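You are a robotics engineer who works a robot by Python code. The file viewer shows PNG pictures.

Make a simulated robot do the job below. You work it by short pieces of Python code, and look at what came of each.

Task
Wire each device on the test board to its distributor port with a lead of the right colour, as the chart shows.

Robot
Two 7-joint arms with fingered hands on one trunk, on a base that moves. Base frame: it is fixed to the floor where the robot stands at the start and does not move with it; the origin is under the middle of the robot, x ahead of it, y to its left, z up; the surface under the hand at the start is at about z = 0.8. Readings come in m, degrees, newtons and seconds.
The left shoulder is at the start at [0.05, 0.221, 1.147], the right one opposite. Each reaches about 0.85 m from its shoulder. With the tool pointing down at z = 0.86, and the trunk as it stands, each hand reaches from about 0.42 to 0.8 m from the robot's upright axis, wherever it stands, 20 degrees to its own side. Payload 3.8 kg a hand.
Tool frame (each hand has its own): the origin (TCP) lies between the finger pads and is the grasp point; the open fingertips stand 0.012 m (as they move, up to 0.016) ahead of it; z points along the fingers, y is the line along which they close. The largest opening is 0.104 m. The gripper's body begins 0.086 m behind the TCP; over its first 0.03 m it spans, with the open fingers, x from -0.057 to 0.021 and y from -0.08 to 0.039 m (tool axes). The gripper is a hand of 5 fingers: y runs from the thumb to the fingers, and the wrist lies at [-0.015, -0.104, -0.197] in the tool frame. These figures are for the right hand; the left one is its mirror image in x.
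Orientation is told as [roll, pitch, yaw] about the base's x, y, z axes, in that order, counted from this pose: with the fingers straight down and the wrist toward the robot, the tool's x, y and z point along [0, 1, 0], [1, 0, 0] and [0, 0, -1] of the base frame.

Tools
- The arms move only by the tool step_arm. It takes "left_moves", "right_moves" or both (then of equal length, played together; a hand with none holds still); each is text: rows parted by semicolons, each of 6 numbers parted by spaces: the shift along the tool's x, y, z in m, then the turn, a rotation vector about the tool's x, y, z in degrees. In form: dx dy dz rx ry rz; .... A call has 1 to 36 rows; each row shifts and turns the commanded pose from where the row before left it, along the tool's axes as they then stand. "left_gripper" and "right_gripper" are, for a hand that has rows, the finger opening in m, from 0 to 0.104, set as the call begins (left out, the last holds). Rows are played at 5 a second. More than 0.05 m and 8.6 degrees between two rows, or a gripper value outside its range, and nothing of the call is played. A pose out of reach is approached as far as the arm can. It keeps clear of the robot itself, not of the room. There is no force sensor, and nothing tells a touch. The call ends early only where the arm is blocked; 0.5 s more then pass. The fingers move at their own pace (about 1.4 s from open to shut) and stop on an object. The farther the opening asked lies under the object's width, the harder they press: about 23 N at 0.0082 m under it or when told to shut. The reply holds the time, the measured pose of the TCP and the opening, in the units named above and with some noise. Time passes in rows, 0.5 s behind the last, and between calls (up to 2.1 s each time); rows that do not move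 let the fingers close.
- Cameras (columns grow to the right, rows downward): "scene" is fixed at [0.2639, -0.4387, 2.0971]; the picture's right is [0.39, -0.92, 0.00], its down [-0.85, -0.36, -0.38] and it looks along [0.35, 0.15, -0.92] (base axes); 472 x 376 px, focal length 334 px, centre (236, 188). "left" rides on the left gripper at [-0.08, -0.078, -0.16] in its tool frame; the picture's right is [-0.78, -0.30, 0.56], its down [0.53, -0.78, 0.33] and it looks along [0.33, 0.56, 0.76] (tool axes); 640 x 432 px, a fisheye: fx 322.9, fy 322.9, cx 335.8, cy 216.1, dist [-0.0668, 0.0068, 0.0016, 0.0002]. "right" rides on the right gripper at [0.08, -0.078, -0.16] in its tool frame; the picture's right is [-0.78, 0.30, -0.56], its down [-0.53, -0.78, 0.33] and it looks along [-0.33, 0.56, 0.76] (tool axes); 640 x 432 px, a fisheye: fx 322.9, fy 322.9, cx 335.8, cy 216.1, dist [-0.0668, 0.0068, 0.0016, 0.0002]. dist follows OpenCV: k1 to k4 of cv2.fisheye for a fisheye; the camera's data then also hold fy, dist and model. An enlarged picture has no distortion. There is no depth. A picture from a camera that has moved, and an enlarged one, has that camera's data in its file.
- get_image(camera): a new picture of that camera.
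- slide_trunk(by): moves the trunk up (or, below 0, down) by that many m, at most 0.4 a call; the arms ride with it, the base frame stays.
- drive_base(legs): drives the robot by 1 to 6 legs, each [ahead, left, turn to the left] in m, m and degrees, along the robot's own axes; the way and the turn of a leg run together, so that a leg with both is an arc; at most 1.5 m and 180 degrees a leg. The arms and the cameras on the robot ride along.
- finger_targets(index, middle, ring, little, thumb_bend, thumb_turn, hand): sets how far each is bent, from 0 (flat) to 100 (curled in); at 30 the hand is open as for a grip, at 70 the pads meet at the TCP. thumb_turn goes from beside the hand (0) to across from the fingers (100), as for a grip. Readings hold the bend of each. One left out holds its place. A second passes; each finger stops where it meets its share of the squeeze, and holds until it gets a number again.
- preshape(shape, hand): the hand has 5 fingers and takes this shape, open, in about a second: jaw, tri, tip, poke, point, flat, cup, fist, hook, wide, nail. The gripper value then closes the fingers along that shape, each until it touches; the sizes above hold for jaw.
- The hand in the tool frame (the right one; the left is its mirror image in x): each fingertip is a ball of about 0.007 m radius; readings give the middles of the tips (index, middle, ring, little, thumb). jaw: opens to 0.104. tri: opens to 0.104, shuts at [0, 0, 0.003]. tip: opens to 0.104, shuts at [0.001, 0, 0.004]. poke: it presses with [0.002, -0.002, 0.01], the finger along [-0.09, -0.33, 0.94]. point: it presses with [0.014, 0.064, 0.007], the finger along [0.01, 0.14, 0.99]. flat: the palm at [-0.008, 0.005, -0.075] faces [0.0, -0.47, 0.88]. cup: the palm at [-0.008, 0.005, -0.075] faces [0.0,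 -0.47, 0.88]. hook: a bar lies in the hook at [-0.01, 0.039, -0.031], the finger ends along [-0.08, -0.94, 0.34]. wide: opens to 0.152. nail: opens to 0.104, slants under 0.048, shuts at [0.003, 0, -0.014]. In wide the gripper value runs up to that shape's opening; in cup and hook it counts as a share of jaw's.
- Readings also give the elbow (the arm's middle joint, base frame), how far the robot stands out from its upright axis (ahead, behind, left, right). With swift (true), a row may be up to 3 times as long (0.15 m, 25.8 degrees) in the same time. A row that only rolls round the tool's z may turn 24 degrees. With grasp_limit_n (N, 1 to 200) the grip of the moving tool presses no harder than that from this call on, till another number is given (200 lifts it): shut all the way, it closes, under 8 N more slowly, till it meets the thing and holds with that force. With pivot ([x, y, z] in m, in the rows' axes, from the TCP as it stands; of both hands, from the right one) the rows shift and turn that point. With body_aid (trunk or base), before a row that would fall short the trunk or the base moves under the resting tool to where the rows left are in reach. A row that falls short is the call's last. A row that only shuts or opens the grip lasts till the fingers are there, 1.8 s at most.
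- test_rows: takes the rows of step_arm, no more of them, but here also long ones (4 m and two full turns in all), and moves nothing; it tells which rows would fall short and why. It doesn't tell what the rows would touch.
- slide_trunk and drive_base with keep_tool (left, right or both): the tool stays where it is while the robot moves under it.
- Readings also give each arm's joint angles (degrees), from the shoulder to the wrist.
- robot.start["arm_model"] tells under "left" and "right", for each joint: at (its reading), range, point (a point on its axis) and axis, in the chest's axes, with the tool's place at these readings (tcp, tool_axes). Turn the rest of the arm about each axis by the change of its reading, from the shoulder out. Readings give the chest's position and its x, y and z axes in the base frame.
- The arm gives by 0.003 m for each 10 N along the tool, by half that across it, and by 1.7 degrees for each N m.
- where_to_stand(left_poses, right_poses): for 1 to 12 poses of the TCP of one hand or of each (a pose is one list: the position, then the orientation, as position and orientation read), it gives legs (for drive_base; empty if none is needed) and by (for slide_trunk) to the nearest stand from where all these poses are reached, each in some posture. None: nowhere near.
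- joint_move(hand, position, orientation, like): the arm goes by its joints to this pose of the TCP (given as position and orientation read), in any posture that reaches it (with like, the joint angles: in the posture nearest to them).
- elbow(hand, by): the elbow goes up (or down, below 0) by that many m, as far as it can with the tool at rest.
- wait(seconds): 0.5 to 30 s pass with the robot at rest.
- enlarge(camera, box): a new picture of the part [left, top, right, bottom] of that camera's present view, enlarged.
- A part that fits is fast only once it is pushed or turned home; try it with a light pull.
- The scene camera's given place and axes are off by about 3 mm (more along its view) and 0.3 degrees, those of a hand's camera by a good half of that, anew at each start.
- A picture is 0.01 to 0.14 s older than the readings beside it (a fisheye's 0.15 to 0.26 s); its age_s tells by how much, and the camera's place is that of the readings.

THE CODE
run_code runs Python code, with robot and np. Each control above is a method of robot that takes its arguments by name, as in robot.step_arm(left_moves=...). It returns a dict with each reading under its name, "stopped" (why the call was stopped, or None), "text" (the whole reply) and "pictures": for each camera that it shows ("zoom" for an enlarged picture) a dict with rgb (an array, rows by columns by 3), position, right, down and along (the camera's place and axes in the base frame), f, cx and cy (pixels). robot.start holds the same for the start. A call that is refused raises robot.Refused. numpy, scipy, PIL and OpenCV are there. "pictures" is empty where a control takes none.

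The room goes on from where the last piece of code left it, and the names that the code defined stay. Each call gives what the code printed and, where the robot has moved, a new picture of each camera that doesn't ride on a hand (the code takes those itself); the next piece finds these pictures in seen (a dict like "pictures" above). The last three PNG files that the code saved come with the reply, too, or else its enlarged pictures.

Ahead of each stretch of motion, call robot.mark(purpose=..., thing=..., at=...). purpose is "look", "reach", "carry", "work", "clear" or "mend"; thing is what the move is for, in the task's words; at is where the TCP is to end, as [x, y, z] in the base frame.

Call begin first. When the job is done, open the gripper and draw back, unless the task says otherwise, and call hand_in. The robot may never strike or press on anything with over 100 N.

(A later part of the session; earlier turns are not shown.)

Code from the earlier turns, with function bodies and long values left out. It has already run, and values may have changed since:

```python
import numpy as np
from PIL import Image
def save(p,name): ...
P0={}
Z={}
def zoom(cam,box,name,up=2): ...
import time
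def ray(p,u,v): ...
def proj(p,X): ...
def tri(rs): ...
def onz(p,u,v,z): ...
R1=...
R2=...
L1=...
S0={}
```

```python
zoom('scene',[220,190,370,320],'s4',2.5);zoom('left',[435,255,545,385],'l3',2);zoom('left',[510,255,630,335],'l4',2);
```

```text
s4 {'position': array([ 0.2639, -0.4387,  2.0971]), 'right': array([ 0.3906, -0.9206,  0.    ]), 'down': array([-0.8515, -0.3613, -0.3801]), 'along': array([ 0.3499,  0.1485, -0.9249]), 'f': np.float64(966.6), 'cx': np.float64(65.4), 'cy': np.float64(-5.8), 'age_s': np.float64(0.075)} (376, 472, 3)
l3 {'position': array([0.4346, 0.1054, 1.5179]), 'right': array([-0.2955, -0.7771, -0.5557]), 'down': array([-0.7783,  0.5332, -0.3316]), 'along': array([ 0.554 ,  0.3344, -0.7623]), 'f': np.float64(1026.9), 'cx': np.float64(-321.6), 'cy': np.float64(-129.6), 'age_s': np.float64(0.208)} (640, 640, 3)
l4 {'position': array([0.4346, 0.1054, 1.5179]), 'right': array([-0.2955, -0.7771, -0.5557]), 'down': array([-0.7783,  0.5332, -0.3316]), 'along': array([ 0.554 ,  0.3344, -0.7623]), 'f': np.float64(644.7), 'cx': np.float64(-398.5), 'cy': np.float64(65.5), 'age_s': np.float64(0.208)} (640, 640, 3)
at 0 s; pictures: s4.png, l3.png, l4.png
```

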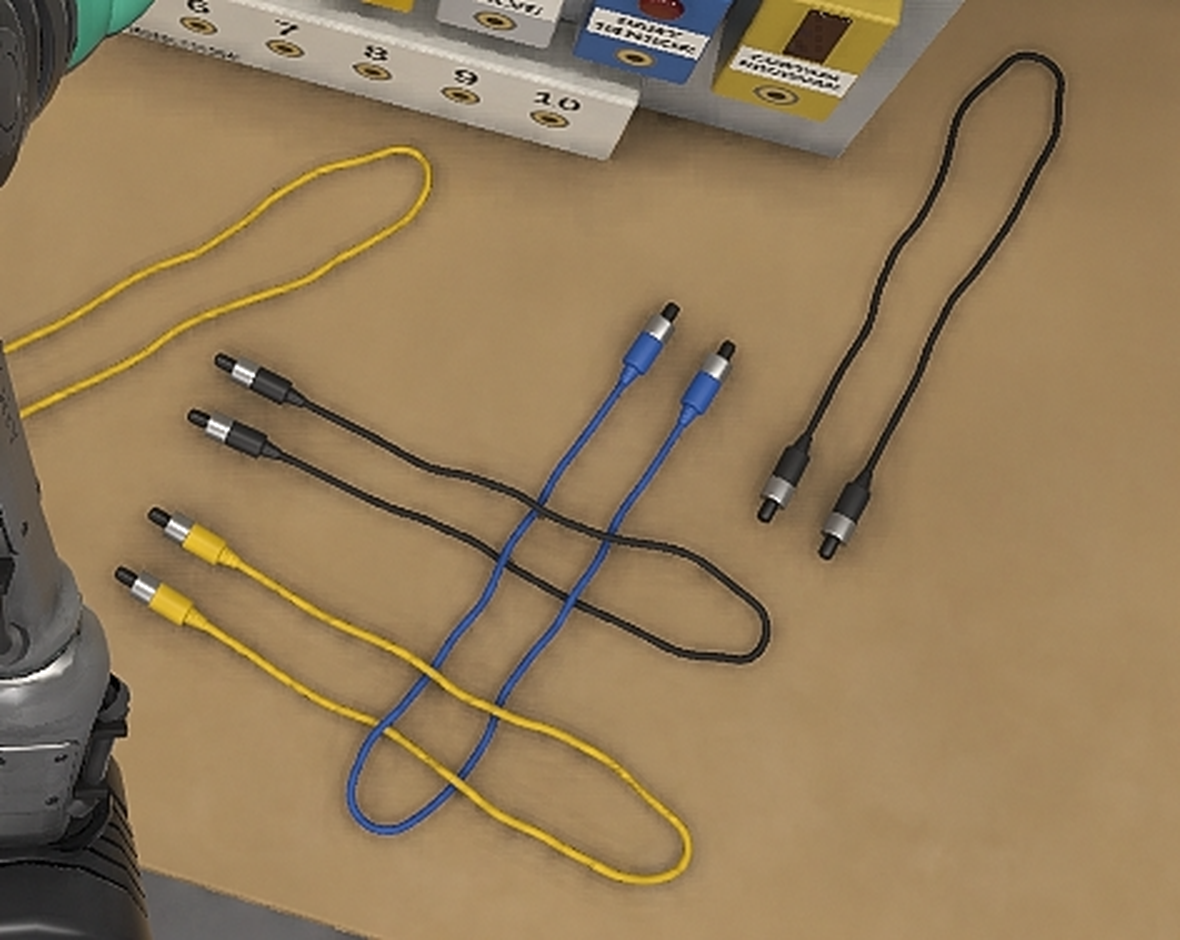

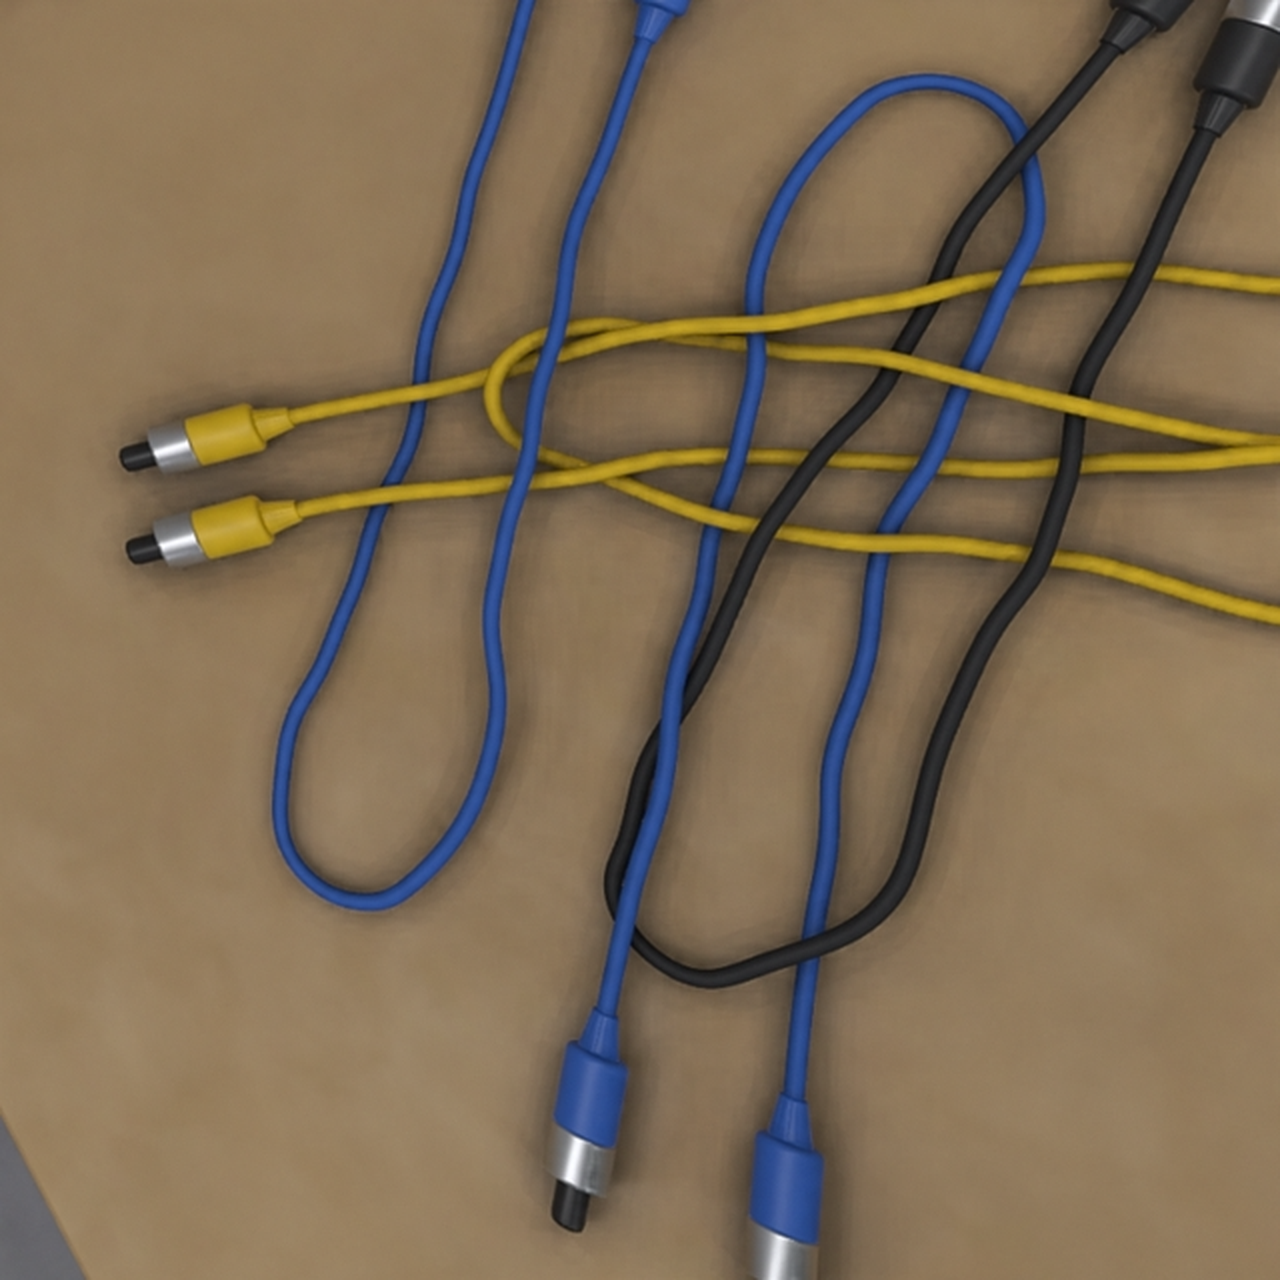

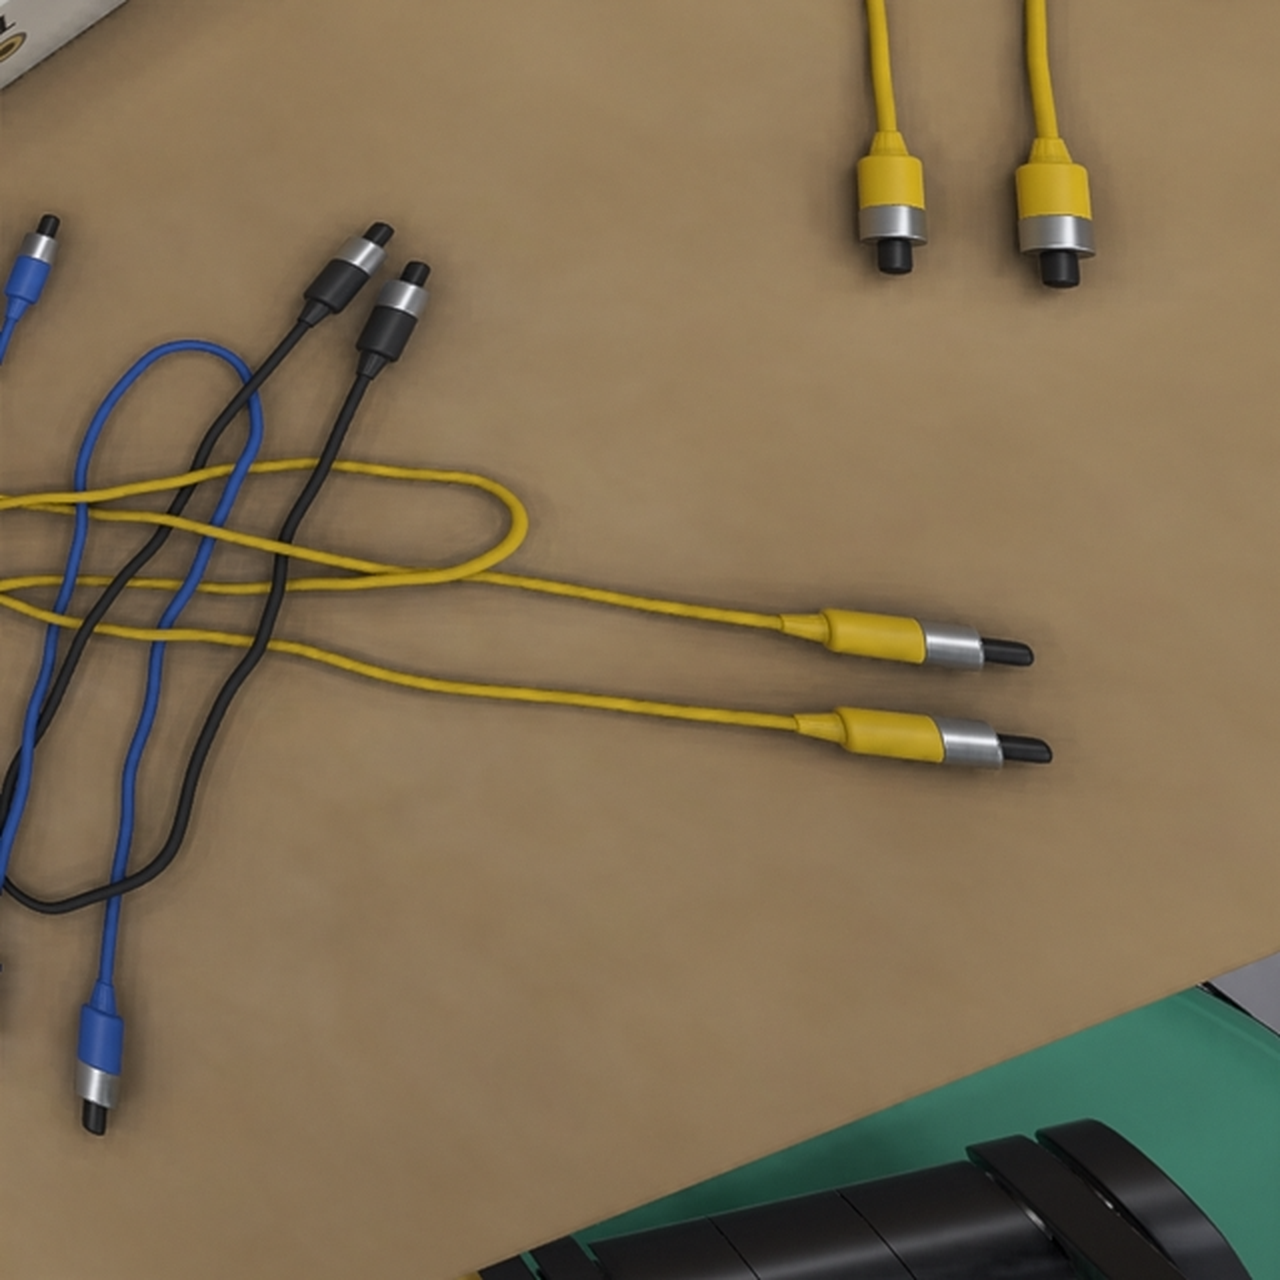

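```python
from scipy.optimize import least_squares
from scipy.spatial.transform import Rotation as Rot
DEV=['DOOR','UPPER','GATE','SENDER','VICE','LOWER','STOP','GRIP','PART','RECV']
S1={'DOOR':(270,426),'UPPER':(531,495),'GATE':(793,564),1:(696,702)}
S2={'LOWER':(106,269),'STOP':(327,327),'GRIP':(552,386),'PART':(779,446),'RECV':(1010,507),6:(71,394),7:(211,431),8:(353,469),9:(497,507),10:(642,546)}
obs=[]
for nm,D,s,cam in [('r1',R1,2,'right'),('r2',R2,2,'right'),('l1',L1,2,'left'),('s1',S1,2.5,'scene'),('s2',S2,2.5,'scene')]:
    for k,(u,v) in D.items(): obs.append((nm,cam,k,u/s,v/s))
# plug ring/body boundary
PL={'y1a':{'r3':(408,357),'l4':(891,206)},'y1b':{'r3':(440,435),'l4':(1054,217)},
'y2a':{'s3':(913,815),'l4':(922,641)},'y2b':{'s3':(846,855),'l4':(941,739)},
'y3a':{'s3':(407,150),'l3':(192,443)},'y3b':{'s3':(354,189),'l3':(197,535)},
'b1b':{'s3':(877,187),'r1':(443,971)},'b2a':{'s3':(184,535),'l3':(585,1138)},'b2b':{'s3':(210,629),'l3':(785,1235)},
'k1b':{'s3':(985,437),'r1':(521,1224),'l4':(399,309),'r3':(125,131)},
'k2a':{'s4':(254,377),'r3':(817,351)},'k2b':{'s4':(227,433),'r3':(780,416)},
'y4a':{'s4':(188,535),'r3':(718,543)},'y4b':{'s4':(154,596),'r3':(667,623)},
'b3a':{'s4':(653,337),'r3':(1188,309),'r2':(712,1229)}}
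for k,D in PL.items():
    for nm,(u,v) in D.items():
        s=2.5 if nm[0]=='s' else 2; obs.append((nm,{'s':'scene','l':'left','r':'right'}[nm[0]],k,u/s,v/s))
pk=list(PL)
def corr(p,c):
    q=dict(p);R=Rot.from_rotvec(c[3:]).as_matrix();q['position']=p['position']+c[:3]
    for a in('right','down','along'): q[a]=R@p[a]
    return q
def sock(k,b):
    n=np.array([np.cos(b[2]),np.sin(b[2]),0]);t=np.array([-n[1],n[0],0])
    if k in DEV: return np.array([b[0],b[1],b[3]])+t*((4.5-DEV.index(k))*b[5]+b[8])+n*b[7]
    return np.array([b[0],b[1],b[4]])+t*(5.5-k)*b[6]
def res(x):
    b=x[:9];C={'left':x[9:15],'right':x[15:21],'scene':x[21:27]};zp=x[27];r=[]
    for nm,cam,k,u,v in obs:
        X=np.r_[x[28+2*pk.index(k):30+2*pk.index(k)],zp] if k in pk else sock(k,b)
        o,d=ray(corr(Z[nm],C[cam]),u,v);w=X-o;r+=list(np.cross(w,d)/(0.001 if k in pk else 0.0004))
    for cam,s in(('left',.6),('right',.6),('scene',1)):
        r+=list(C[cam][:3]/(0.003*s))+list(C[cam][3:]/np.radians(0.3*s))
    return np.array(r)
x0=np.r_[0.72,-0.23,0.13,0.96,0.845,0.072,0.05,0,0,np.zeros(18),0.81,np.tile([0.5,0],len(pk))]
s=least_squares(res,x0);x=s.x;print(s.cost,len(s.fun));B=x[:9];print(B,np.degrees(B[2]),x[27]);print(x[9:27].reshape(3,6))
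print(np.sqrt(np.diag(np.linalg.inv(s.jac.T@s.jac)))[:28])
C0={'left':x[9:15],'right':x[15:21],'scene':x[21:27]};ZP=x[27]
for i,k in enumerate(pk):print(k,x[28+2*i:30+2*i])
for k in DEV+list(range(1,11)):print(k,sock(k,B))
# plug size
q=corr(Z['l4'],C0['left'])
pts=[onz(q,u/2,v/2,ZP) for u,v in[(1050,750),(1000,745),(941,739),(840,729),(797,723)]];print([np.linalg.norm(a-pts[0]) for a in pts])
q=corr(Z['r3'],C0['right'])
pts=[onz(q,u/2,v/2,ZP) for u,v in[(345,386),(377,372),(408,357),(459,336),(485,325)]];print([np.linalg.norm(a-pts[0]) for a in pts])
q=corr(Z['l4'],C0['left'])
for a,b_ in[((857,185),(924,185)),((860,222),(927,222)),((879,255),(912,255)),((872,70),(891,70))]:
    o,d=ray(q,a[0]/2,a[1]/2);_,d2=ray(q,b_[0]/2,b_[1]/2);print(np.linalg.norm(d-d2)*(ZP-o[2])/d[2])
```

```text
31.818811109136472 291
[ 0.7142 -0.2325  0.123   0.9729  0.8611  0.0712  0.0494  0.0003  0.0001] 7.045781483769099 0.8224530779787559
[[-0.0005 -0.0007  0.0023 -0.0071  0.0033 -0.0015]
 [ 0.0009  0.0008 -0.0022 -0.0011 -0.0028 -0.0002]
 [-0.0012 -0.0003 -0.0004  0.0064 -0.0012  0.0044]]
[0.0023 0.0016 0.002  0.003  0.0035 0.0003 0.0002 0.0003 0.0002 0.0014 0.0015 0.0013 0.0013 0.0022 0.002  0.0014 0.0014 0.0013 0.0013 0.0022 0.002  0.0022
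 0.0024 0.0025 0.0017 0.0022 0.002  0.0038]
y1a [ 0.4877 -0.2028]
y1b [ 0.4657 -0.2306]
y2a [ 0.3688 -0.1106]
y2b [ 0.3438 -0.0937]
y3a [0.5385 0.2271]
y3b [0.5142 0.2389]
b1b [0.6046 0.0295]
b2a [0.352  0.2228]
b2b [0.3227 0.1913]
k1b [ 0.5224 -0.0652]
k2a [ 0.5567 -0.3584]
k2b [ 0.5235 -0.3567]
y4a [ 0.4661 -0.3581]
y4b [ 0.4309 -0.3541]
b3a [ 0.6606 -0.5453]
DOOR [0.6752 0.0857 0.9729]
UPPER [0.6839 0.015  0.9729]
GATE [ 0.6926 -0.0557  0.9729]
SENDER [ 0.7014 -0.1264  0.9729]
VICE [ 0.7101 -0.1971  0.9729]
LOWER [ 0.7188 -0.2677  0.9729]
STOP [ 0.7276 -0.3384  0.9729]
GRIP [ 0.7363 -0.4091  0.9729]
PART [ 0.7451 -0.4798  0.9729]
RECV [ 0.7538 -0.5505  0.9729]
1 [ 0.6869 -0.012   0.8611]
2 [ 0.693  -0.061   0.8611]
3 [ 0.6991 -0.11    0.8611]
4 [ 0.7051 -0.159   0.8611]
5 [ 0.7112 -0.208   0.8611]
6 [ 0.7172 -0.2571  0.8611]
7 [ 0.7233 -0.3061  0.8611]
8 [ 0.7293 -0.3551  0.8611]
9 [ 0.7354 -0.4041  0.8611]
10 [ 0.7415 -0.4531  0.8611]
[np.float64(0.0), np.float64(0.009902409670578805), np.float64(0.02192639516110585), np.float64(0.043447923329023266), np.float64(0.05287301557894702)]
[np.float64(0.0), np.float64(0.01140224993436205), np.float64(0.022929566048684166), np.float64(0.04209762172185674), np.float64(0.05224199532053715)]
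0.014649031594474702
0.014541723821090263
0.007132637543333592
0.004273156462809222
at 0 s; pictures: none, as the robot has not moved
```

```python
AM=robot.start['arm_model']
def rodr(a,t):
    K=np.array([[0,-a[2],a[1]],[a[2],0,-a[0]],[-a[1],a[0],0]]);return np.eye(3)+np.sin(t)*K+(1-np.cos(t))*K@K
M={}
for h in AM:
    m=AM[h];ax=np.array(m['axis']);ax/=np.linalg.norm(ax,axis=1)[:,None]
    M[h]=dict(at=np.array(m['at']),rng=np.array(m['range']),pt=np.array(m['point']),ax=ax,tcp=np.array(m['tcp']),R=Rot.from_matrix(np.array(m['tool_axes']).T).as_matrix())
def fk(h,q,ch):
    m=M[h];R=ch[1].copy();p=ch[0].copy();P=[];A=[]
    for i in range(7):
        P.append(R@m['pt'][i]+p);A.append(R@m['ax'][i])
        Ri=rodr(m['ax'][i],np.radians(q[i]-m['at'][i]));p=p+R@(m['pt'][i]-Ri@m['pt'][i]);R=R@Ri
    return R@m['tcp']+p,R@m['R'],np.array(P),np.array(A)
def chest(r): return np.array(r['chest position']),np.array(r['chest axes']).T
CH=chest(robot.start)
R0=np.array([[0,1,0],[1,0,0],[0,0,-1.]]).T
def o2R(o): return Rot.from_euler('xyz',o,degrees=True).as_matrix()@R0
def R2o(R): return Rot.from_matrix(R@R0.T).as_euler('xyz',degrees=True)
for h in M:
    p,R,P,A=fk(h,robot.start[h+'_joint angles'],CH);print(p,R2o(R),robot.start[h+'_position']);print(P);print((P-p)@R)
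def ik(h,p,R,q0,ch,it=60,mar=3):
    q=np.array(q0,float);lo=M[h]['rng'][:,0]+mar;hi=M[h]['rng'][:,1]-mar
    for _ in range(it):
        pp,RR,P,A=fk(h,q,ch);e=np.r_[p-pp,0.25*Rot.from_matrix(R@RR.T).as_rotvec()]
        if np.linalg.norm(e)<3e-4: return q,np.linalg.norm(e)
        J=np.r_[np.cross(A,pp-P).T,0.25*A.T];w=np.ones(7)
        for _2 in range(3):
            Jw=J*w;dq=np.degrees(Jw.T@np.linalg.solve(Jw@Jw.T+2e-4*np.eye(6),e));bad=((q>=hi-1e-6)&(dq>0))|((q<=lo+1e-6)&(dq<0))
            if not bad.any():break
            w[bad]=0
        s=np.abs(dq).max();q=np.clip(q+dq*min(1,20/s),lo,hi)
    return q,np.linalg.norm(e)
def grasp_R(h,opt,az,t,roll=0):
    d=np.array([np.cos(np.radians(az)),np.sin(np.radians(az)),0]);u=rodr(d,np.radians(roll))@np.array([0,0,1.]);t=np.radians(t)
    s=1 if (h=='right')==(opt=='B') else -1
    x=s*(d*np.cos(t)+u*np.sin(t));z=d*np.sin(t)-u*np.cos(t);return np.c_[x,np.cross(z,x),z]
# plugs: tip and rear pixel
PP={'y1a':('r3',(345,386),(485,325)),'y1b':('r3',(377,465),(516,401)),'y2a':('l4',(1032,655),(780,623)),'y2b':('l4',(1050,750),(797,723)),
'y3a':('l3',(122,458),(291,415)),'y3b':('l3',(128,551),(299,511)),'b1a':('r1',(514,898),(367,907)),'b1b':('r1',(509,969),(357,974)),
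'b2a':('s3',(134,558),(252,510)),'b2b':('s3',(161,654),(282,598)),'k1a':('r1',(620,1185),(476,1175)),'k1b':('r1',(588,1221),(436,1231)),
'k2a':('s4',(216,358),(303,400)),'k2b':('s4',(189,414),(279,455)),'y4a':('s4',(150,513),(237,561)),'y4b':('s4',(116,572),(204,626)),
'b3a':('s4',(674,304),(625,382)),'b3b':('s4',(730,342),(685,421)),'k3a':('s4',(763,520),(807,436)),'k3b':('s4',(826,557),(870,471))}
PG={}
for k,(nm,a,b) in PP.items():
    s=2.5 if nm[0]=='s' else 2;q=corr(Z[nm],C0[{'s':'scene','l':'left','r':'right'}[nm[0]]])
    A=onz(q,a[0]/s,a[1]/s,ZP);Bq=onz(q,b[0]/s,b[1]/s,ZP);d=(A-Bq);L=np.linalg.norm(d);d/=L
    PG[k]=((A+Bq)/2-0.008*d,np.degrees(np.arctan2(d[1],d[0])));print(k,PG[k],round(L,4))
```

```text
[0.512  0.186  1.3589] [ 0.0331 -0.0186 -0.0171] [0.5119, 0.1852, 1.3593]
[[0.051  0.1526 1.1466]
 [0.051  0.2216 1.1466]
 [0.1173 0.2651 1.184 ]
 [0.2745 0.345  1.2915]
 [0.3307 0.3132 1.3794]
 [0.4075 0.2009 1.5562]
 [0.4406 0.2009 1.5122]]
[[-0.0336 -0.461   0.2121]
 [ 0.0354 -0.461   0.2122]
 [ 0.0789 -0.3947  0.1748]
 [ 0.1589 -0.2375  0.0674]
 [ 0.1272 -0.1813 -0.0205]
 [ 0.015  -0.1044 -0.1973]
 [ 0.015  -0.0713 -0.1533]]
[ 0.5193 -0.2776  1.3618] [-0.0164 -0.0828  0.0263] [0.519, -0.278, 1.3603]
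[[ 0.051  -0.1516  1.1466]
 [ 0.051  -0.2206  1.1466]
 [ 0.1128 -0.2731  1.1799]
 [ 0.2609 -0.3767  1.28  ]
 [ 0.3218 -0.3661  1.3697]
 [ 0.4145 -0.2926  1.5588]
 [ 0.4477 -0.2926  1.515 ]]
[[ 0.1263 -0.4685  0.2144]
 [ 0.0573 -0.4685  0.2145]
 [ 0.0048 -0.4067  0.1813]
 [-0.0989 -0.2586  0.0815]
 [-0.0884 -0.1975 -0.0082]
 [-0.015  -0.1045 -0.1972]
 [-0.015  -0.0714 -0.1533]]
y1a (array([ 0.4958, -0.2104,  0.8225]), np.float64(141.02390972434904)) 0.0522
y1b (array([ 0.4739, -0.2384,  0.8225]), np.float64(140.14644712569267)) 0.0521
y2a (array([ 0.3749, -0.0998,  0.8225]), np.float64(-122.75377179205655)) 0.0533
y2b (array([ 0.3491, -0.0828,  0.8225]), np.float64(-118.70845020770801)) 0.0529
y3a (array([0.5368, 0.2142, 0.8225]), np.float64(80.31721412315635)) 0.0523
y3b (array([0.5123, 0.226 , 0.8225]), np.float64(80.2735886206911)) 0.0521
b1a (array([0.6267, 0.0558, 0.8225]), np.float64(-47.101728345539826)) 0.0506
b1b (array([0.598 , 0.0374, 0.8225]), np.float64(-51.707267019251816)) 0.0509
b2a (array([0.3602, 0.2144, 0.8225]), np.float64(137.27551222836777)) 0.0504
b2b (array([0.3318, 0.1825, 0.8225]), np.float64(140.0693015100643)) 0.0519
k1a (array([ 0.5402, -0.0544,  0.8225]), np.float64(-65.82441977031453)) 0.0513
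k1b (array([ 0.5161, -0.0566,  0.8225]), np.float64(-56.858071156500806)) 0.0512
k2a (array([ 0.5564, -0.3689,  0.8225]), np.float64(86.92056339538885)) 0.0515
k2b (array([ 0.5237, -0.3678,  0.8225]), np.float64(88.46703874108199)) 0.0523
y4a (array([ 0.4652, -0.369 ,  0.8225]), np.float64(84.51584332278037)) 0.0516
y4b (array([ 0.4289, -0.3654,  0.8225]), np.float64(82.20822698169395)) 0.0531
b3a (array([ 0.6497, -0.5446,  0.8225]), np.float64(-11.473581679495542)) 0.052
b3b (array([ 0.6419, -0.58  ,  0.8225]), np.float64(-9.698568965017259)) 0.0509
k3a (array([ 0.6247, -0.6362,  0.8225]), np.float64(171.32444926078745)) 0.0519
k3b (array([ 0.6197, -0.6722,  0.8225]), np.float64(171.29961051773574)) 0.0526
at 0 s; pictures: none, as the robot has not moved
```

```python
rng=np.random.default_rng(0)
def sols(h,p,R,ch,n=10,seed=None):
    out=[]
    for i in range(n):
        q0=rng.uniform(M[h]['rng'][:,0],M[h]['rng'][:,1]);q0[0]=rng.uniform(0,130);q0[1]=rng.uniform(0,90);q0[2]=rng.uniform(-90,40)
        if i==0 and seed is not None:q0=seed
        q,e=ik(h,p,R,q0,ch,it=40)
        if e<1e-3:
            P=fk(h,q,ch)[2]
            if P[3][2]>0.93: out.append(q)
    return out
def chs(dx=0,dy=0,dz=0,hd=0):
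    Rz=rodr([0,0,1],np.radians(hd));return Rz@CH[0]+[dx,dy,dz],Rz@CH[1]
t0=time.time()
for dz in (0,0.15):
  ch=chs(dz=dz);print('dz',dz)
  for h,opt,t in[('right','B',32),('right','A',45)]:
    print(h,opt)
    for p in [(0.45,0.0),(0.45,-0.3),(0.65,0.1),(0.7,-0.1),(0.7,-0.3),(0.65,-0.55)]:
        row=''
        for az in range(-180,180,20):
            S=sols(h,np.r_[p,0.83],grasp_R(h,opt,az,t),ch,n=5)
            row+=' %4d'%az if S else '    .'
        print(p,row)
print(time.time()-t0)
```

```text
dz 0
right B
code8:32: RuntimeWarning: divide by zero encountered in scalar divide
  s=np.abs(dq).max();q=np.clip(q+dq*min(1,20/s),lo,hi)
(0.45, 0.0)  -180    . -140    .    .    .  -60  -40  -20    0   20    .   60   80  100  120    .  160
(0.45, -0.3)  -180 -160 -140 -120 -100  -80  -60  -40  -20    0   20   40    .   80  100  120  140  160
(0.65, 0.1)     .    .    .    .    .    .    .    .    .    .    .   40   60   80  100  120    .    .
(0.7, -0.1)     .    .    .    .    .    .    .    .    .    0   20   40   60   80  100    .    .    .
(0.7, -0.3)     .    .    .    .    .    .    .    .  -20    0   20   40   60   80    .    .    .    .
(0.65, -0.55)     .    .    .    .    .    .    .  -40  -20    0   20   40   60    .    .    .    .    .
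right A
(0.45, 0.0)     .    .    . -120    .    .    .  -40    .    0    .   40    .   80  100  120    .    .
(0.45, -0.3)  -180 -160 -140 -120 -100    .    .  -40  -20    0   20   40   60   80  100  120    .  160
(0.65, 0.1)     .    .    .    .    .    .    .  -40  -20    0   20   40    .    .    .    .    .    .
(0.7, -0.1)     .    .    .    .    .  -80  -60  -40  -20    0   20    .    .    .    .    .    .    .
(0.7, -0.3)     .    .    .    . -100  -80  -60    .  -20    0    .    .    .    .    .    .    .    .
(0.65, -0.55)     .    .    . -120 -100  -80  -60  -40  -20    .    .    .    .    .    .    .    .    .
dz 0.15
right B
(0.45, 0.0)  -180    .    .    .    .    .    .    .  -20    0   20   40   60   80  100  120  140  160
(0.45, -0.3)     .    .    .    . -100  -80  -60  -40  -20    0   20   40   60   80  100  120  140  160
(0.65, 0.1)     .    .    .    .    .    .    .    .    .    .    .    .   60   80    .    .    .    .
(0.7, -0.1)     .    .    .    .    .    .    .    .    .    .   20   40   60   80    .    .    .    .
(0.7, -0.3)     .    .    .    .    .    .    .    .    .    0   20   40   60    .    .    .    .    .
(0.65, -0.55)     .    .    .    .    .    .    .    .    .    0   20    .    .    .    .    .    .    .
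right A
(0.45, 0.0)     .    .    .    . -100  -80  -60  -40  -20    0   20   40   60   80  100    .    .    .
(0.45, -0.3)  -180 -160 -140 -120 -100  -80  -60  -40  -20    0   20   40   60   80    .    .    .    .
(0.65, 0.1)     .    .    .    .    .    .    .    .  -20    0    .    .    .    .    .    .    .    .
(0.7, -0.1)     .    .    .    .    .    .  -60  -40  -20    0    .    .    .    .    .    .    .    .
(0.7, -0.3)     .    .    .    .    .  -80  -60  -40  -20    .    .    .    .    .    .    .    .    .
(0.65, -0.55)     .    .    .    .    .  -80  -60    .    .    .    .    .    .    .    .    .    .    .
74.49535632133484
at 0 s; pictures: none, as the robot has not moved
```

```python
I3=(np.zeros(3),np.eye(3));K0={}
for h in M:
    p,R,P,A=fk(h,np.zeros(7),I3);print(h,p,'\n',R,'\n',P,'\n',A);K0[h]=(p,R,P,A)
q=corr(P0['scene'],C0['scene'])
for uv in[(47,252),(379,355),(398,177),(122,109)]:print(onz(q,*uv,0.812))
def tz(lst):
    return tri([ray(corr(Z[nm],C0[{'s':'scene','l':'left','r':'right'}[nm[0]]]),u/(2.5 if nm[0]=='s' else 2),v/(2.5 if nm[0]=='s' else 2)) for nm,u,v in lst])
nB=np.array([np.cos(B[2]),np.sin(B[2]),0]);tB=np.array([-nB[1],nB[0],0]);O=np.r_[B[:2],0]
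def bl(X): return np.array([(X-O)@nB,(X-O)@tB,X[2]])
for nm,l in [('button',[('s2',337,278),('r2',598,657),('l1',857,765)]),('doortop',[('s1',76,214),('r1',204,385),('l1',243,1156)]),('doorback',[('s1',133,88),('r1',287,322)]),('knob',[('s1',745,452),('r1',771,721),('l1',456,1057)]),('stoptop',[('s2',255,177),('r2',551,545)]),('boardcorner',[('l1',20,978),('r4',108,33)]),('dist',[('s2',735,611),('r2',672,960)]),('boardfoot',[('l1',280,1250),('r1',340,678),('s1',246,512)])]:
    X,e=tz(l);print(nm,bl(X),np.round(e,4))
print(bl(sock('STOP',B)))
```

```text
left [ 0.0046  0.2061 -0.8403] 
 [[ 0.      0.7989 -0.6015]
 [ 1.     -0.      0.    ]
 [ 0.     -0.6015 -0.7989]] 
 [[ 0.0396  0.1521  0.0002]
 [ 0.0396  0.2211  0.0002]
 [ 0.0397  0.2211 -0.0875]
 [ 0.0693  0.2211 -0.2918]
 [ 0.0398  0.221  -0.3968]
 [ 0.0399  0.2211 -0.6199]
 [ 0.0399  0.2211 -0.675 ]] 
 [[ 0.     -1.      0.    ]
 [ 1.      0.      0.0003]
 [-0.0004  0.0001  1.    ]
 [ 0.0001 -1.      0.    ]
 [-0.0003  0.0001  1.    ]
 [ 0.     -1.      0.0001]
 [-0.0004  0.      1.    ]]
right [ 0.0048 -0.2059 -0.8403] 
 [[ 0.0001  0.7989 -0.6014]
 [ 1.     -0.0001  0.0001]
 [ 0.0001 -0.6014 -0.7989]] 
 [[ 0.0396 -0.1521  0.0002]
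 [ 0.0396 -0.2211  0.0002]
 [ 0.0396 -0.2211 -0.0874]
 [ 0.0693 -0.2211 -0.2918]
 [ 0.0397 -0.221  -0.3968]
 [ 0.0399 -0.2209 -0.6198]
 [ 0.0399 -0.221  -0.6749]] 
 [[ 0.     -1.      0.    ]
 [-1.      0.     -0.0004]
 [ 0.0004 -0.     -1.    ]
 [-0.     -1.      0.    ]
 [ 0.0004  0.     -1.    ]
 [-0.0001 -1.     -0.0001]
 [ 0.0005  0.0001 -1.    ]]
[0.2167 0.3446 0.812 ]
[ 0.3715 -0.9201  0.812 ]
[ 1.0636 -0.8293  0.812 ]
[0.9066 0.4191 0.812 ]
button [-0.0114 -0.1082  1.0421] [0.0015 0.0009 0.0009]
doortop [0.0104 0.3497 1.0688] [0.0092 0.0091 0.0182]
doorback [0.0395 0.3498 1.063 ] [0.0003 0.0003]
knob [-0.0048  0.1782  1.0447] [0.0002 0.0002 0.    ]
stoptop [ 0.0012 -0.0782  1.0653] [0.0001 0.0001]
boardcorner [0.0439 0.3872 1.3409] [0.0003 0.0003]
dist [ 0.003 -0.261  0.815] [0.0005 0.0005]
boardfoot [0.0404 0.3831 0.8138] [0.0024 0.0013 0.0013]
[ 0.0003 -0.1067  0.9729]
at 0 s; pictures: none, as the robot has not moved
```

```python
def RX(t):c,s=np.cos(t),np.sin(t);o=np.ones_like(c);z=0*c;return np.stack([np.stack([o,z,z],-1),np.stack([z,c,-s],-1),np.stack([z,s,c],-1)],-2)
def RY(t):c,s=np.cos(t),np.sin(t);o=np.ones_like(c);z=0*c;return np.stack([np.stack([c,z,s],-1),np.stack([z,o,z],-1),np.stack([-s,z,c],-1)],-2)
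SW=np.radians(np.arange(-180,180,4.))
def aik(h,p,R,ch):
    sg=1 if h=='left' else -1;p0,Rt,P,A=K0[h];S=P[1];E=P[3];W=P[5]
    pc=ch[1].T@(p-ch[0]);Rh=ch[1].T@R@Rt.T;Wd=pc+Rh@(W-p0);v=Wd-S;L=np.linalg.norm(v)
    a=np.linalg.norm(E-S);b=np.linalg.norm(W-E);c=(L*L-a*a-b*b)/(2*a*b)
    if abs(c)>1:return np.zeros((0,7)),np.zeros((0,3))
    q4=np.arccos(c)+np.arccos((E-S)@(W-E)/a/b);R4=RY(np.array(-q4));w0=E-S+R4@(W-E);w0/=np.linalg.norm(w0);v/=L
    ax=np.cross(w0,v);Ra=rodr(ax/np.linalg.norm(ax),np.arccos(np.clip(w0@v,-1,1)))
    Rs=Rot.from_rotvec(SW[:,None]*v).as_matrix()@Ra
    e=Rot.from_matrix(Rs).as_euler('YXZ');q123=np.c_[-e[:,0],sg*e[:,1],sg*e[:,2]]
    q123b=np.c_[q123[:,0]+np.pi,np.pi-q123[:,1],q123[:,2]+np.pi]
    Rw=np.transpose(Rs@R4,(0,2,1))@Rh;e=Rot.from_matrix(Rw).as_euler('ZYZ');qa=np.c_[sg*e[:,0],-e[:,1],sg*e[:,2]];qb=np.c_[qa[:,0]+np.pi,-qa[:,1],qa[:,2]+np.pi]
    El=(S+Rs@(E-S))@ch[1].T+ch[0];Q=[];EE=[]
    for s_ in(q123,q123b):
        for w in(qa,qb):Q.append(np.c_[s_,np.full(len(SW),q4),w]);EE.append(El)
    Q=(np.degrees(np.vstack(Q))+180)%360-180;EE=np.vstack(EE);r=M[h]['rng'];ok=((Q>=r[:,0])&(Q<=r[:,1])).all(1)
    return Q[ok],EE[ok]
def margin(h,p,R,ch,neg=True):
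    Q,E=aik(h,p,R,ch)
    if not len(Q):return -1,None
    r=M[h]['rng'].copy();r[3,0]=14;m=np.minimum(Q-r[:,0],r[:,1]-Q).min(1);m[E[:,2]<0.93]=-1
    if neg:m[Q[:,5]>0]=-1
    i=m.argmax();return m[i],Q[i]
import warnings;warnings.simplefilter('ignore')
for h in M:
    m,q=margin(h,np.array(robot.start[h+'_position'])-[0,0,.3],R0,CH);print(m,q,fk(h,q,CH)[0],R2o(fk(h,q,CH)[1]))
for dz in(0,0.1):
 for z in(0.86,0.97):
  print('dz',dz,'z',z)
  for roll in(0,15,30,45):
    print(roll,[int(margin('right',np.array([0.695,y,z]),grasp_R('right','B',0,35,roll),chs(dz=dz))[0]) for y in np.arange(0.2,-0.65,-0.1)])
print(margin('right',np.array([0.695,-0.2,.86]),grasp_R('right','B',0,35,15),chs()))
```

```text
26.53989100178353 [ 95.3326  58.161  -67.6533 117.4601  66.6431 -88.225   55.5988] [0.5119 0.1854 1.0594] [ 0.0046 -0.0031 -0.0003]
29.625897547599322 [ 135.7224   71.1403 -113.1354  114.3741   80.481   -69.4852   44.9102] [ 0.5189 -0.2781  1.0606] [-0.0027  0.0056  0.003 ]
dz 0 z 0.86
0 [-1, -1, -1, 20, 24, 30, 38, 47, 26]
15 [-1, -1, 16, 23, 27, 33, 42, 42, 10]
30 [-1, -1, 21, 27, 31, 38, 47, 33, -1]
45 [-1, 12, 23, 32, 36, 43, 44, 15, -1]
dz 0 z 0.97
0 [-1, -1, 7, 17, 20, 26, 34, 45, 35]
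15 [-1, -1, 19, 19, 23, 30, 39, 47, 21]
30 [-1, 4, 19, 20, 25, 33, 44, 38, -1]
45 [-1, 13, 22, 24, 29, 38, 48, 23, -1]
dz 0.1 z 0.86
0 [-1, -1, -1, 18, 32, 39, 42, 31, -1]
15 [-1, -1, -1, 25, 35, 42, 43, 27, -1]
30 [-1, -1, 17, 28, 38, 47, 39, 13, -1]
45 [-1, -1, 22, 32, 41, 45, 30, -1, -1]
dz 0.1 z 0.97
0 [-1, -1, -1, 20, 23, 30, 37, 47, 28]
15 [-1, -1, 16, 22, 26, 33, 42, 43, 12]
30 [-1, -1, 21, 26, 31, 38, 47, 34, -1]
45 [-1, 12, 23, 31, 35, 42, 45, 16, -1]
(np.float64(27.24352432391163), array([ 68.5122,  25.529 , -61.4242,  71.9949,  22.8216, -87.7565, 143.7104]))
at 0 s; pictures: none, as the robot has not moved
```

```python
AZB=np.degrees(B[2])
for st in[(0,0,0,0),(0.04,0,0,7),(0.07,-0.25,0,7),(0.07,-0.25,0.1,7),(0.1,-0.45,0,7)]:
    ch=chs(*st);print(st)
    for h in('right','left'):
        sg=1 if h=='right' else -1
        print(' ',h,' '.join('%s:%d'%(k,margin(h,np.r_[v[0][:2],0.82],grasp_R(h,'B',v[1],35),ch,neg=False)[0]) for k,v in PG.items()))
        for roll in(0,20):
            print('   ',roll,' '.join('%s:%d'%(k,margin(h,sock(k,B)-0.022*nB,grasp_R(h,'B',AZB,35,sg*roll),ch)[0]) for k in list(range(1,11))+DEV))
```

```text
(0, 0, 0, 0)
  right y1a:43 y1b:43 y2a:20 y2b:22 y3a:25 y3b:24 b1a:-1 b1b:-1 b2a:37 b2b:40 k1a:-1 k1b:4 k2a:62 k2b:55 y4a:41 y4b:33 b3a:45 b3b:46 k3a:-1 k3b:-1
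    0 1:19 2:19 3:21 4:24 5:27 6:31 7:35 8:40 9:45 10:45 DOOR:1 UPPER:16 GATE:17 SENDER:20 VICE:24 LOWER:29 STOP:36 GRIP:43 PART:47 RECV:30
    20 1:23 2:24 3:27 4:30 5:33 6:37 7:42 8:47 9:46 10:36 DOOR:15 UPPER:17 GATE:19 SENDER:23 VICE:28 LOWER:34 STOP:42 GRIP:49 PART:34 RECV:-1
  left y1a:-1 y1b:-1 y2a:29 y2b:21 y3a:5 y3b:8 b1a:45 b1b:45 b2a:22 b2b:25 k1a:41 k1b:35 k2a:-1 k2b:-1 y4a:-1 y4b:-1 b3a:-1 b3b:-1 k3a:-1 k3b:-1
    0 1:-1 2:-1 3:-1 4:-1 5:-1 6:-1 7:-1 8:-1 9:-1 10:-1 DOOR:8 UPPER:11 GATE:-1 SENDER:-1 VICE:-1 LOWER:-1 STOP:-1 GRIP:-1 PART:-1 RECV:-1
    20 1:14 2:2 3:-1 4:-1 5:-1 6:-1 7:-1 8:-1 9:-1 10:-1 DOOR:8 UPPER:9 GATE:8 SENDER:-1 VICE:-1 LOWER:-1 STOP:-1 GRIP:-1 PART:-1 RECV:-1
(0.04, 0, 0, 7)
  right y1a:46 y1b:46 y2a:26 y2b:27 y3a:35 y3b:33 b1a:-1 b1b:-1 b2a:35 b2b:28 k1a:8 k1b:11 k2a:48 k2b:43 y4a:31 y4b:25 b3a:39 b3b:44 k3a:-1 k3b:-1
    0 1:9 2:10 3:13 4:16 5:20 6:25 7:29 8:34 9:40 10:46 DOOR:6 UPPER:6 GATE:8 SENDER:12 VICE:17 LOWER:23 STOP:30 GRIP:39 PART:46 RECV:54
    20 1:14 2:17 3:19 4:23 5:28 6:31 7:36 8:42 9:48 10:54 DOOR:7 UPPER:8 GATE:11 SENDER:16 VICE:22 LOWER:29 STOP:37 GRIP:45 PART:52 RECV:42
  left y1a:-1 y1b:-1 y2a:27 y2b:19 y3a:7 y3b:9 b1a:44 b1b:43 b2a:23 b2b:27 k1a:39 k1b:34 k2a:-1 k2b:-1 y4a:-1 y4b:-1 b3a:-1 b3b:-1 k3a:-1 k3b:-1
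    0 1:-1 2:-1 3:-1 4:-1 5:-1 6:-1 7:-1 8:-1 9:-1 10:-1 DOOR:6 UPPER:7 GATE:-1 SENDER:-1 VICE:-1 LOWER:-1 STOP:-1 GRIP:-1 PART:-1 RECV:-1
    20 1:10 2:-1 3:-1 4:-1 5:-1 6:-1 7:-1 8:-1 9:-1 10:-1 DOOR:7 UPPER:7 GATE:3 SENDER:-1 VICE:-1 LOWER:-1 STOP:-1 GRIP:-1 PART:-1 RECV:-1
(0.07, -0.25, 0, 7)
  right y1a:39 y1b:32 y2a:11 y2b:6 y3a:-1 y3b:-1 b1a:-1 b1b:-1 b2a:-1 b2b:2 k1a:-1 k1b:-1 k2a:20 k2b:14 y4a:3 y4b:-1 b3a:22 b3b:23 k3a:-1 k3b:-1
    0 1:-1 2:-1 3:4 4:9 5:10 6:9 7:10 8:13 9:16 10:20 DOOR:-1 UPPER:-1 GATE:-1 SENDER:8 VICE:6 LOWER:7 STOP:10 GRIP:14 PART:20 RECV:27
    20 1:-1 2:6 3:14 4:13 5:13 6:14 7:16 8:19 9:23 10:27 DOOR:-1 UPPER:-1 GATE:7 SENDER:7 VICE:7 LOWER:10 STOP:13 GRIP:19 PART:25 RECV:33
  left y1a:8 y1b:12 y2a:15 y2b:10 y3a:13 y3b:13 b1a:38 b1b:32 b2a:12 b2b:14 k1a:20 k1b:14 k2a:-1 k2b:-1 y4a:-1 y4b:-1 b3a:-1 b3b:-1 k3a:-1 k3b:-1
    0 1:11 2:9 3:11 4:9 5:10 6:-1 7:-1 8:-1 9:-1 10:-1 DOOR:16 UPPER:11 GATE:7 SENDER:6 VICE:7 LOWER:-1 STOP:-1 GRIP:-1 PART:-1 RECV:-1
    20 1:18 2:15 3:13 4:13 5:13 6:10 7:0 8:-1 9:-1 10:-1 DOOR:20 UPPER:15 GATE:10 SENDER:7 VICE:7 LOWER:9 STOP:-1 GRIP:-1 PART:-1 RECV:-1
(0.07, -0.25, 0.1, 7)
  right y1a:52 y1b:46 y2a:-1 y2b:-1 y3a:-1 y3b:-1 b1a:-1 b1b:-1 b2a:-1 b2b:-1 k1a:-1 k1b:-1 k2a:34 k2b:29 y4a:19 y4b:14 b3a:29 b3b:32 k3a:-1 k3b:-1
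    0 1:-1 2:-1 3:-1 4:9 5:17 6:19 7:23 8:26 9:29 10:32 DOOR:-1 UPPER:-1 GATE:-1 SENDER:9 VICE:9 LOWER:12 STOP:17 GRIP:21 PART:25 RECV:30
    20 1:-1 2:-1 3:10 4:18 5:23 6:25 7:27 8:30 9:32 10:35 DOOR:-1 UPPER:-1 GATE:6 SENDER:12 VICE:12 LOWER:15 STOP:17 GRIP:23 PART:29 RECV:36
  left y1a:-1 y1b:-1 y2a:29 y2b:25 y3a:19 y3b:20 b1a:51 b1b:45 b2a:19 b2b:20 k1a:34 k1b:28 k2a:-1 k2b:-1 y4a:-1 y4b:-1 b3a:-1 b3b:-1 k3a:-1 k3b:-1
    0 1:24 2:21 3:18 4:14 5:0 6:-1 7:-1 8:-1 9:-1 10:-1 DOOR:22 UPPER:17 GATE:13 SENDER:9 VICE:9 LOWER:-1 STOP:-1 GRIP:-1 PART:-1 RECV:-1
    20 1:28 2:27 3:25 4:21 5:14 6:6 7:-1 8:-1 9:-1 10:-1 DOOR:24 UPPER:19 GATE:15 SENDER:13 VICE:12 LOWER:9 STOP:-1 GRIP:-1 PART:-1 RECV:-1
(0.1, -0.45, 0, 7)
  right y1a:39 y1b:45 y2a:-1 y2b:-1 y3a:-1 y3b:-1 b1a:-1 b1b:-1 b2a:-1 b2b:-1 k1a:-1 k1b:-1 k2a:24 k2b:19 y4a:10 y4b:7 b3a:18 b3b:18 k3a:30 k3b:27
    0 1:-1 2:-1 3:-1 4:-1 5:-1 6:-1 7:3 8:8 9:9 10:8 DOOR:-1 UPPER:-1 GATE:-1 SENDER:-1 VICE:-1 LOWER:-1 STOP:6 GRIP:5 PART:6 RECV:10
    20 1:-1 2:-1 3:-1 4:-1 5:-1 6:6 7:13 8:12 9:12 10:13 DOOR:-1 UPPER:-1 GATE:-1 SENDER:-1 VICE:-1 LOWER:9 STOP:6 GRIP:7 PART:9 RECV:14
  left y1a:16 y1b:19 y2a:34 y2b:32 y3a:26 y3b:27 b1a:55 b1b:49 b2a:15 b2b:23 k1a:33 k1b:24 k2a:-1 k2b:5 y4a:12 y4b:15 b3a:2 b3b:-1 k3a:-1 k3b:-1
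    0 1:26 2:21 3:17 4:13 5:11 6:9 7:9 8:8 9:9 10:-1 DOOR:34 UPPER:27 GATE:20 SENDER:14 VICE:9 LOWER:6 STOP:5 GRIP:7 PART:-1 RECV:-1
    20 1:33 2:29 3:25 4:20 5:18 6:15 7:13 8:13 9:12 10:11 DOOR:41 UPPER:33 GATE:25 SENDER:19 VICE:13 LOWER:9 STOP:6 GRIP:6 PART:9 RECV:-1
at 0 s; pictures: none, as the robot has not moved
```

```python
from scipy.spatial.transform import Slerp
CMD={'left':(np.array([0.512,0.186,1.359]),R0.copy()),'right':(np.array([0.519,-0.278,1.361]),R0.copy())}
LAST={'r':robot.start}
def meas(h,r=None):
    r=r or LAST['r'];return np.array(r[h+'_position']),o2R(r[h+'_orientation'])
def ang(Ra,Rb): return np.degrees(Rot.from_matrix(Ra.T@Rb).magnitude())
def path(start,wps,v=0.04,w=7.5,blend=0.03,ease=True):
    # dense polyline through poses, corners rounded, resampled into rows
    ps=[start]+list(wps);D=[]
    for (p0,Ra),(p1,Rb) in zip(ps[:-1],ps[1:]):
        n=max(2,int(max(np.linalg.norm(p1-p0)/0.002,ang(Ra,Rb)/0.4)));rv=Rot.from_matrix(Ra.T@Rb).as_rotvec()
        for s in np.arange(n)/n:D.append(np.r_[p0+(p1-p0)*s,Rot.from_matrix(Ra@Rot.from_rotvec(rv*s).as_matrix()).as_quat()])
    D.append(np.r_[ps[-1][0],Rot.from_matrix(ps[-1][1]).as_quat()]);D=np.array(D)
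    for i in range(1,len(D)):
        if D[i,3:]@D[i-1,3:]<0:D[i,3:]*=-1
    k=int(blend/0.002);N=len(D)
    if k and len(wps)>1: D=np.array([D[i-min(k,i,N-1-i):i+min(k,i,N-1-i)+1].mean(0) for i in range(N)])
    RR=Rot.from_quat(D[:,3:]);c=np.maximum(np.linalg.norm(np.diff(D[:,:3],axis=0),axis=1)/v,np.degrees((RR[:-1].inv()*RR[1:]).magnitude())/w);c=np.r_[0,np.cumsum(c+1e-9)]
    T=c[-1]
    if ease and T>1.5: n=int(np.ceil(T+1));st=np.ones(n);st[0]=st[-1]=0.5
    else: n=max(1,int(np.ceil(T-1e-6)));st=np.ones(n)
    ss=np.minimum(np.cumsum(st)/st.sum()*T,T);sl=Slerp(c,RR)
    return [(np.array([np.interp(s,c,D[:,j]) for j in range(3)]),sl(s).as_matrix()) for s in ss]
def rows(start,ps):
    out=[];p,R=start
    for p1,R1_ in ps:
        out.append(' '.join('%.5f'%a for a in R.T@(p1-p))+' '+' '.join('%.3f'%a for a in Rot.from_matrix(R.T@R1_).as_rotvec(degrees=True)));p,R=p1,R1_
    return '; '.join(out)
def rep(r,h):
    p,R=meas(h,r);print(h,'t',r['clock'],'pos',p,'err mm',np.round((p-CMD[h][0])*1e3,1),'rot',np.round(Rot.from_matrix(R@CMD[h][1].T).as_rotvec(degrees=True),1),'open',r[h+'_opening'],'q',r[h+'_joint angles'],'STOP:'+str(r['stopped']) if r['stopped'] else '')
def test(h,ps):
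    for i in range(0,1):
        ps2=ps if len(ps)<=36 else [ps[int(round(j))] for j in np.linspace(0,len(ps)-1,36)]
        r=robot.test_rows(**{h+'_moves':rows(CMD[h],ps2)});return r
def play(h,ps,grip=None,quiet=False,**kw):
    for i in range(0,len(ps),36):
        a={h+'_moves':rows(CMD[h],ps[i:i+36])}
        if grip is not None and i==0:a[h+'_gripper']=grip
        r=robot.step_arm(**a,**kw);LAST['r']=r;CMD[h]=ps[i:i+36][-1]
        if r['stopped']: print(r['text']);break
    if not quiet:rep(r,h)
    return r
def go(h,wps,grip=None,v=0.04,w=7.5,blend=0.03,**kw): return play(h,path(CMD[h],wps,v,w,blend),grip,**kw)
robot.mark(purpose='reach',thing='yellow lead',at=[0.496,-0.21,0.82])
r=robot.preshape(shape='tip',hand='right');LAST['r']=r;print(r['text'])
Rg=grasp_R('right','B',141,35);pg=np.r_[PG['y1a'][0][:2],0.82]
ps=path(CMD['right'],[(pg+[0,0,0.2],Rg)])
print(len(ps));print(test('right',ps+path(ps[-1],[(pg,Rg)]))['text'])
```

```text
clock: 0.9
left_position: [0.5118, 0.1852, 1.3593]
left_orientation: [0.0, 0.1, 0.0]
left_opening: 0.1033
left_shape: jaw
left_bend: [30.0, 30.0, 30.0, 30.0, 30.0, 97.0]
left_fingertips: [[-0.0057, 0.0585, 0.0033], [0.0112, 0.0594, 0.0037], [0.0274, 0.0603, 0.001], [0.0426, 0.0573, -0.0192], [0.0006, -0.0586, 0.0021]]
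left_joint angles: [127.5, 29.7, -56.2, 69.6, 71.9, -115.2, 33.8]
left_elbow: [0.2732, 0.3445, 1.2932]
right_position: [0.5189, -0.278, 1.3604]
right_orientation: [0.0, 0.0, 0.0]
right_opening: 0.1034
right_shape: tip
right_bend: [31.0, 90.0, 92.0, 92.0, 30.0, 97.0]
right_fingertips: [[-0.0003, 0.0586, 0.0035], [-0.0093, -0.0028, -0.0432], [-0.0253, -0.0084, -0.05], [-0.036, -0.0102, -0.0563], [-0.0006, -0.0592, 0.0018]]
right_joint angles: [126.4, 36.8, -52.9, 65.3, 68.6, -115.2, 21.3]
right_elbow: [0.2612, -0.3801, 1.2768]
trunk travel left (down, up): [-0.225, 0.231]
robot x, y, heading: [-0.002, -0.0014, -0.2]
stands out: [0.588, 0.316, 0.423, 0.453]
chest position: [0.0117, 0.0005, 1.152]
chest axes: [[0.99, 0.0, -0.141], [0.0, 1.0, 0.0], [0.141, 0.0, 0.99]]
10
every row is in reach
right fingertips at the last pose, as now bent (base frame): [[0.531, -0.164, 0.818], [0.519, -0.233, 0.85], [0.529, -0.248, 0.847], [0.537, -0.257, 0.846], [0.458, -0.256, 0.819]]
at 1 s; pictures: scene
```

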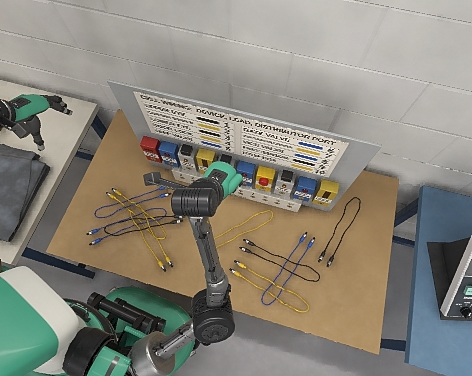

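```python
r=play('right',ps,grip=0.026);print(r['right_fingertips'],r['right_bend'],r['right_elbow'],r['chest position'])
def snap(c,name=None):
    r=robot.get_image(camera=c);p=r['pictures'][c]
    if name:save(p,name+'.png');Z[name]=p
    return p,r
def zat(cam,X,half,name,up=2,base=None):
    p=base or snap(cam)[0];u,v=proj(p,np.array(X));H,W=p['rgb'].shape[:2]
    box=[max(0,u-half),max(0,v-half),min(W,u+half),min(H,v+half)]
    r=robot.enlarge(camera=cam,box=[int(round(b)) for b in box]);z=r['pictures']['zoom'];Z[name]=z;z['cam']=cam
    if cam!='scene' and cam+'_position' in r: z['tcp']=meas(cam,r)
    if up:
        im=Image.fromarray(z['rgb']);im.resize((int(im.width*up),int(im.height*up)),Image.LANCZOS).save(name+'.png')
    return z
p,r=snap('right','r');print(r.keys())
zat('left',CMD['right'][0]+[0,0,0.05],55,'lh',1.5);zat('scene',CMD['right'][0]+[0,0,0.05],45,'sh',2);
```

```text
right t 3.4 pos [ 0.4964 -0.2111  1.0183] err mm [ 0.6 -0.7 -1.7] rot [ 0.3 -0.1  0.2] open 0.0258 q [75.7, 58.1, -54.8, 84.1, 121.5, -83.2, -15.3] 
[[0.0003, 0.0198, 0.0041], [-0.0093, -0.0033, -0.0469], [-0.0246, -0.0071, -0.0559], [-0.0369, -0.0081, -0.0618], [0.0004, -0.0204, 0.0034]] [60.0, 93.0, 95.0, 96.0, 61.0, 100.0] [0.2205, -0.4567, 1.0969] [0.0119, 0.0004, 1.1523]
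dict_keys(['stopped', 'text', 'taken', 'pictures'])
at 3 s; pictures: scene, r.png, lh.png, sh.png
```

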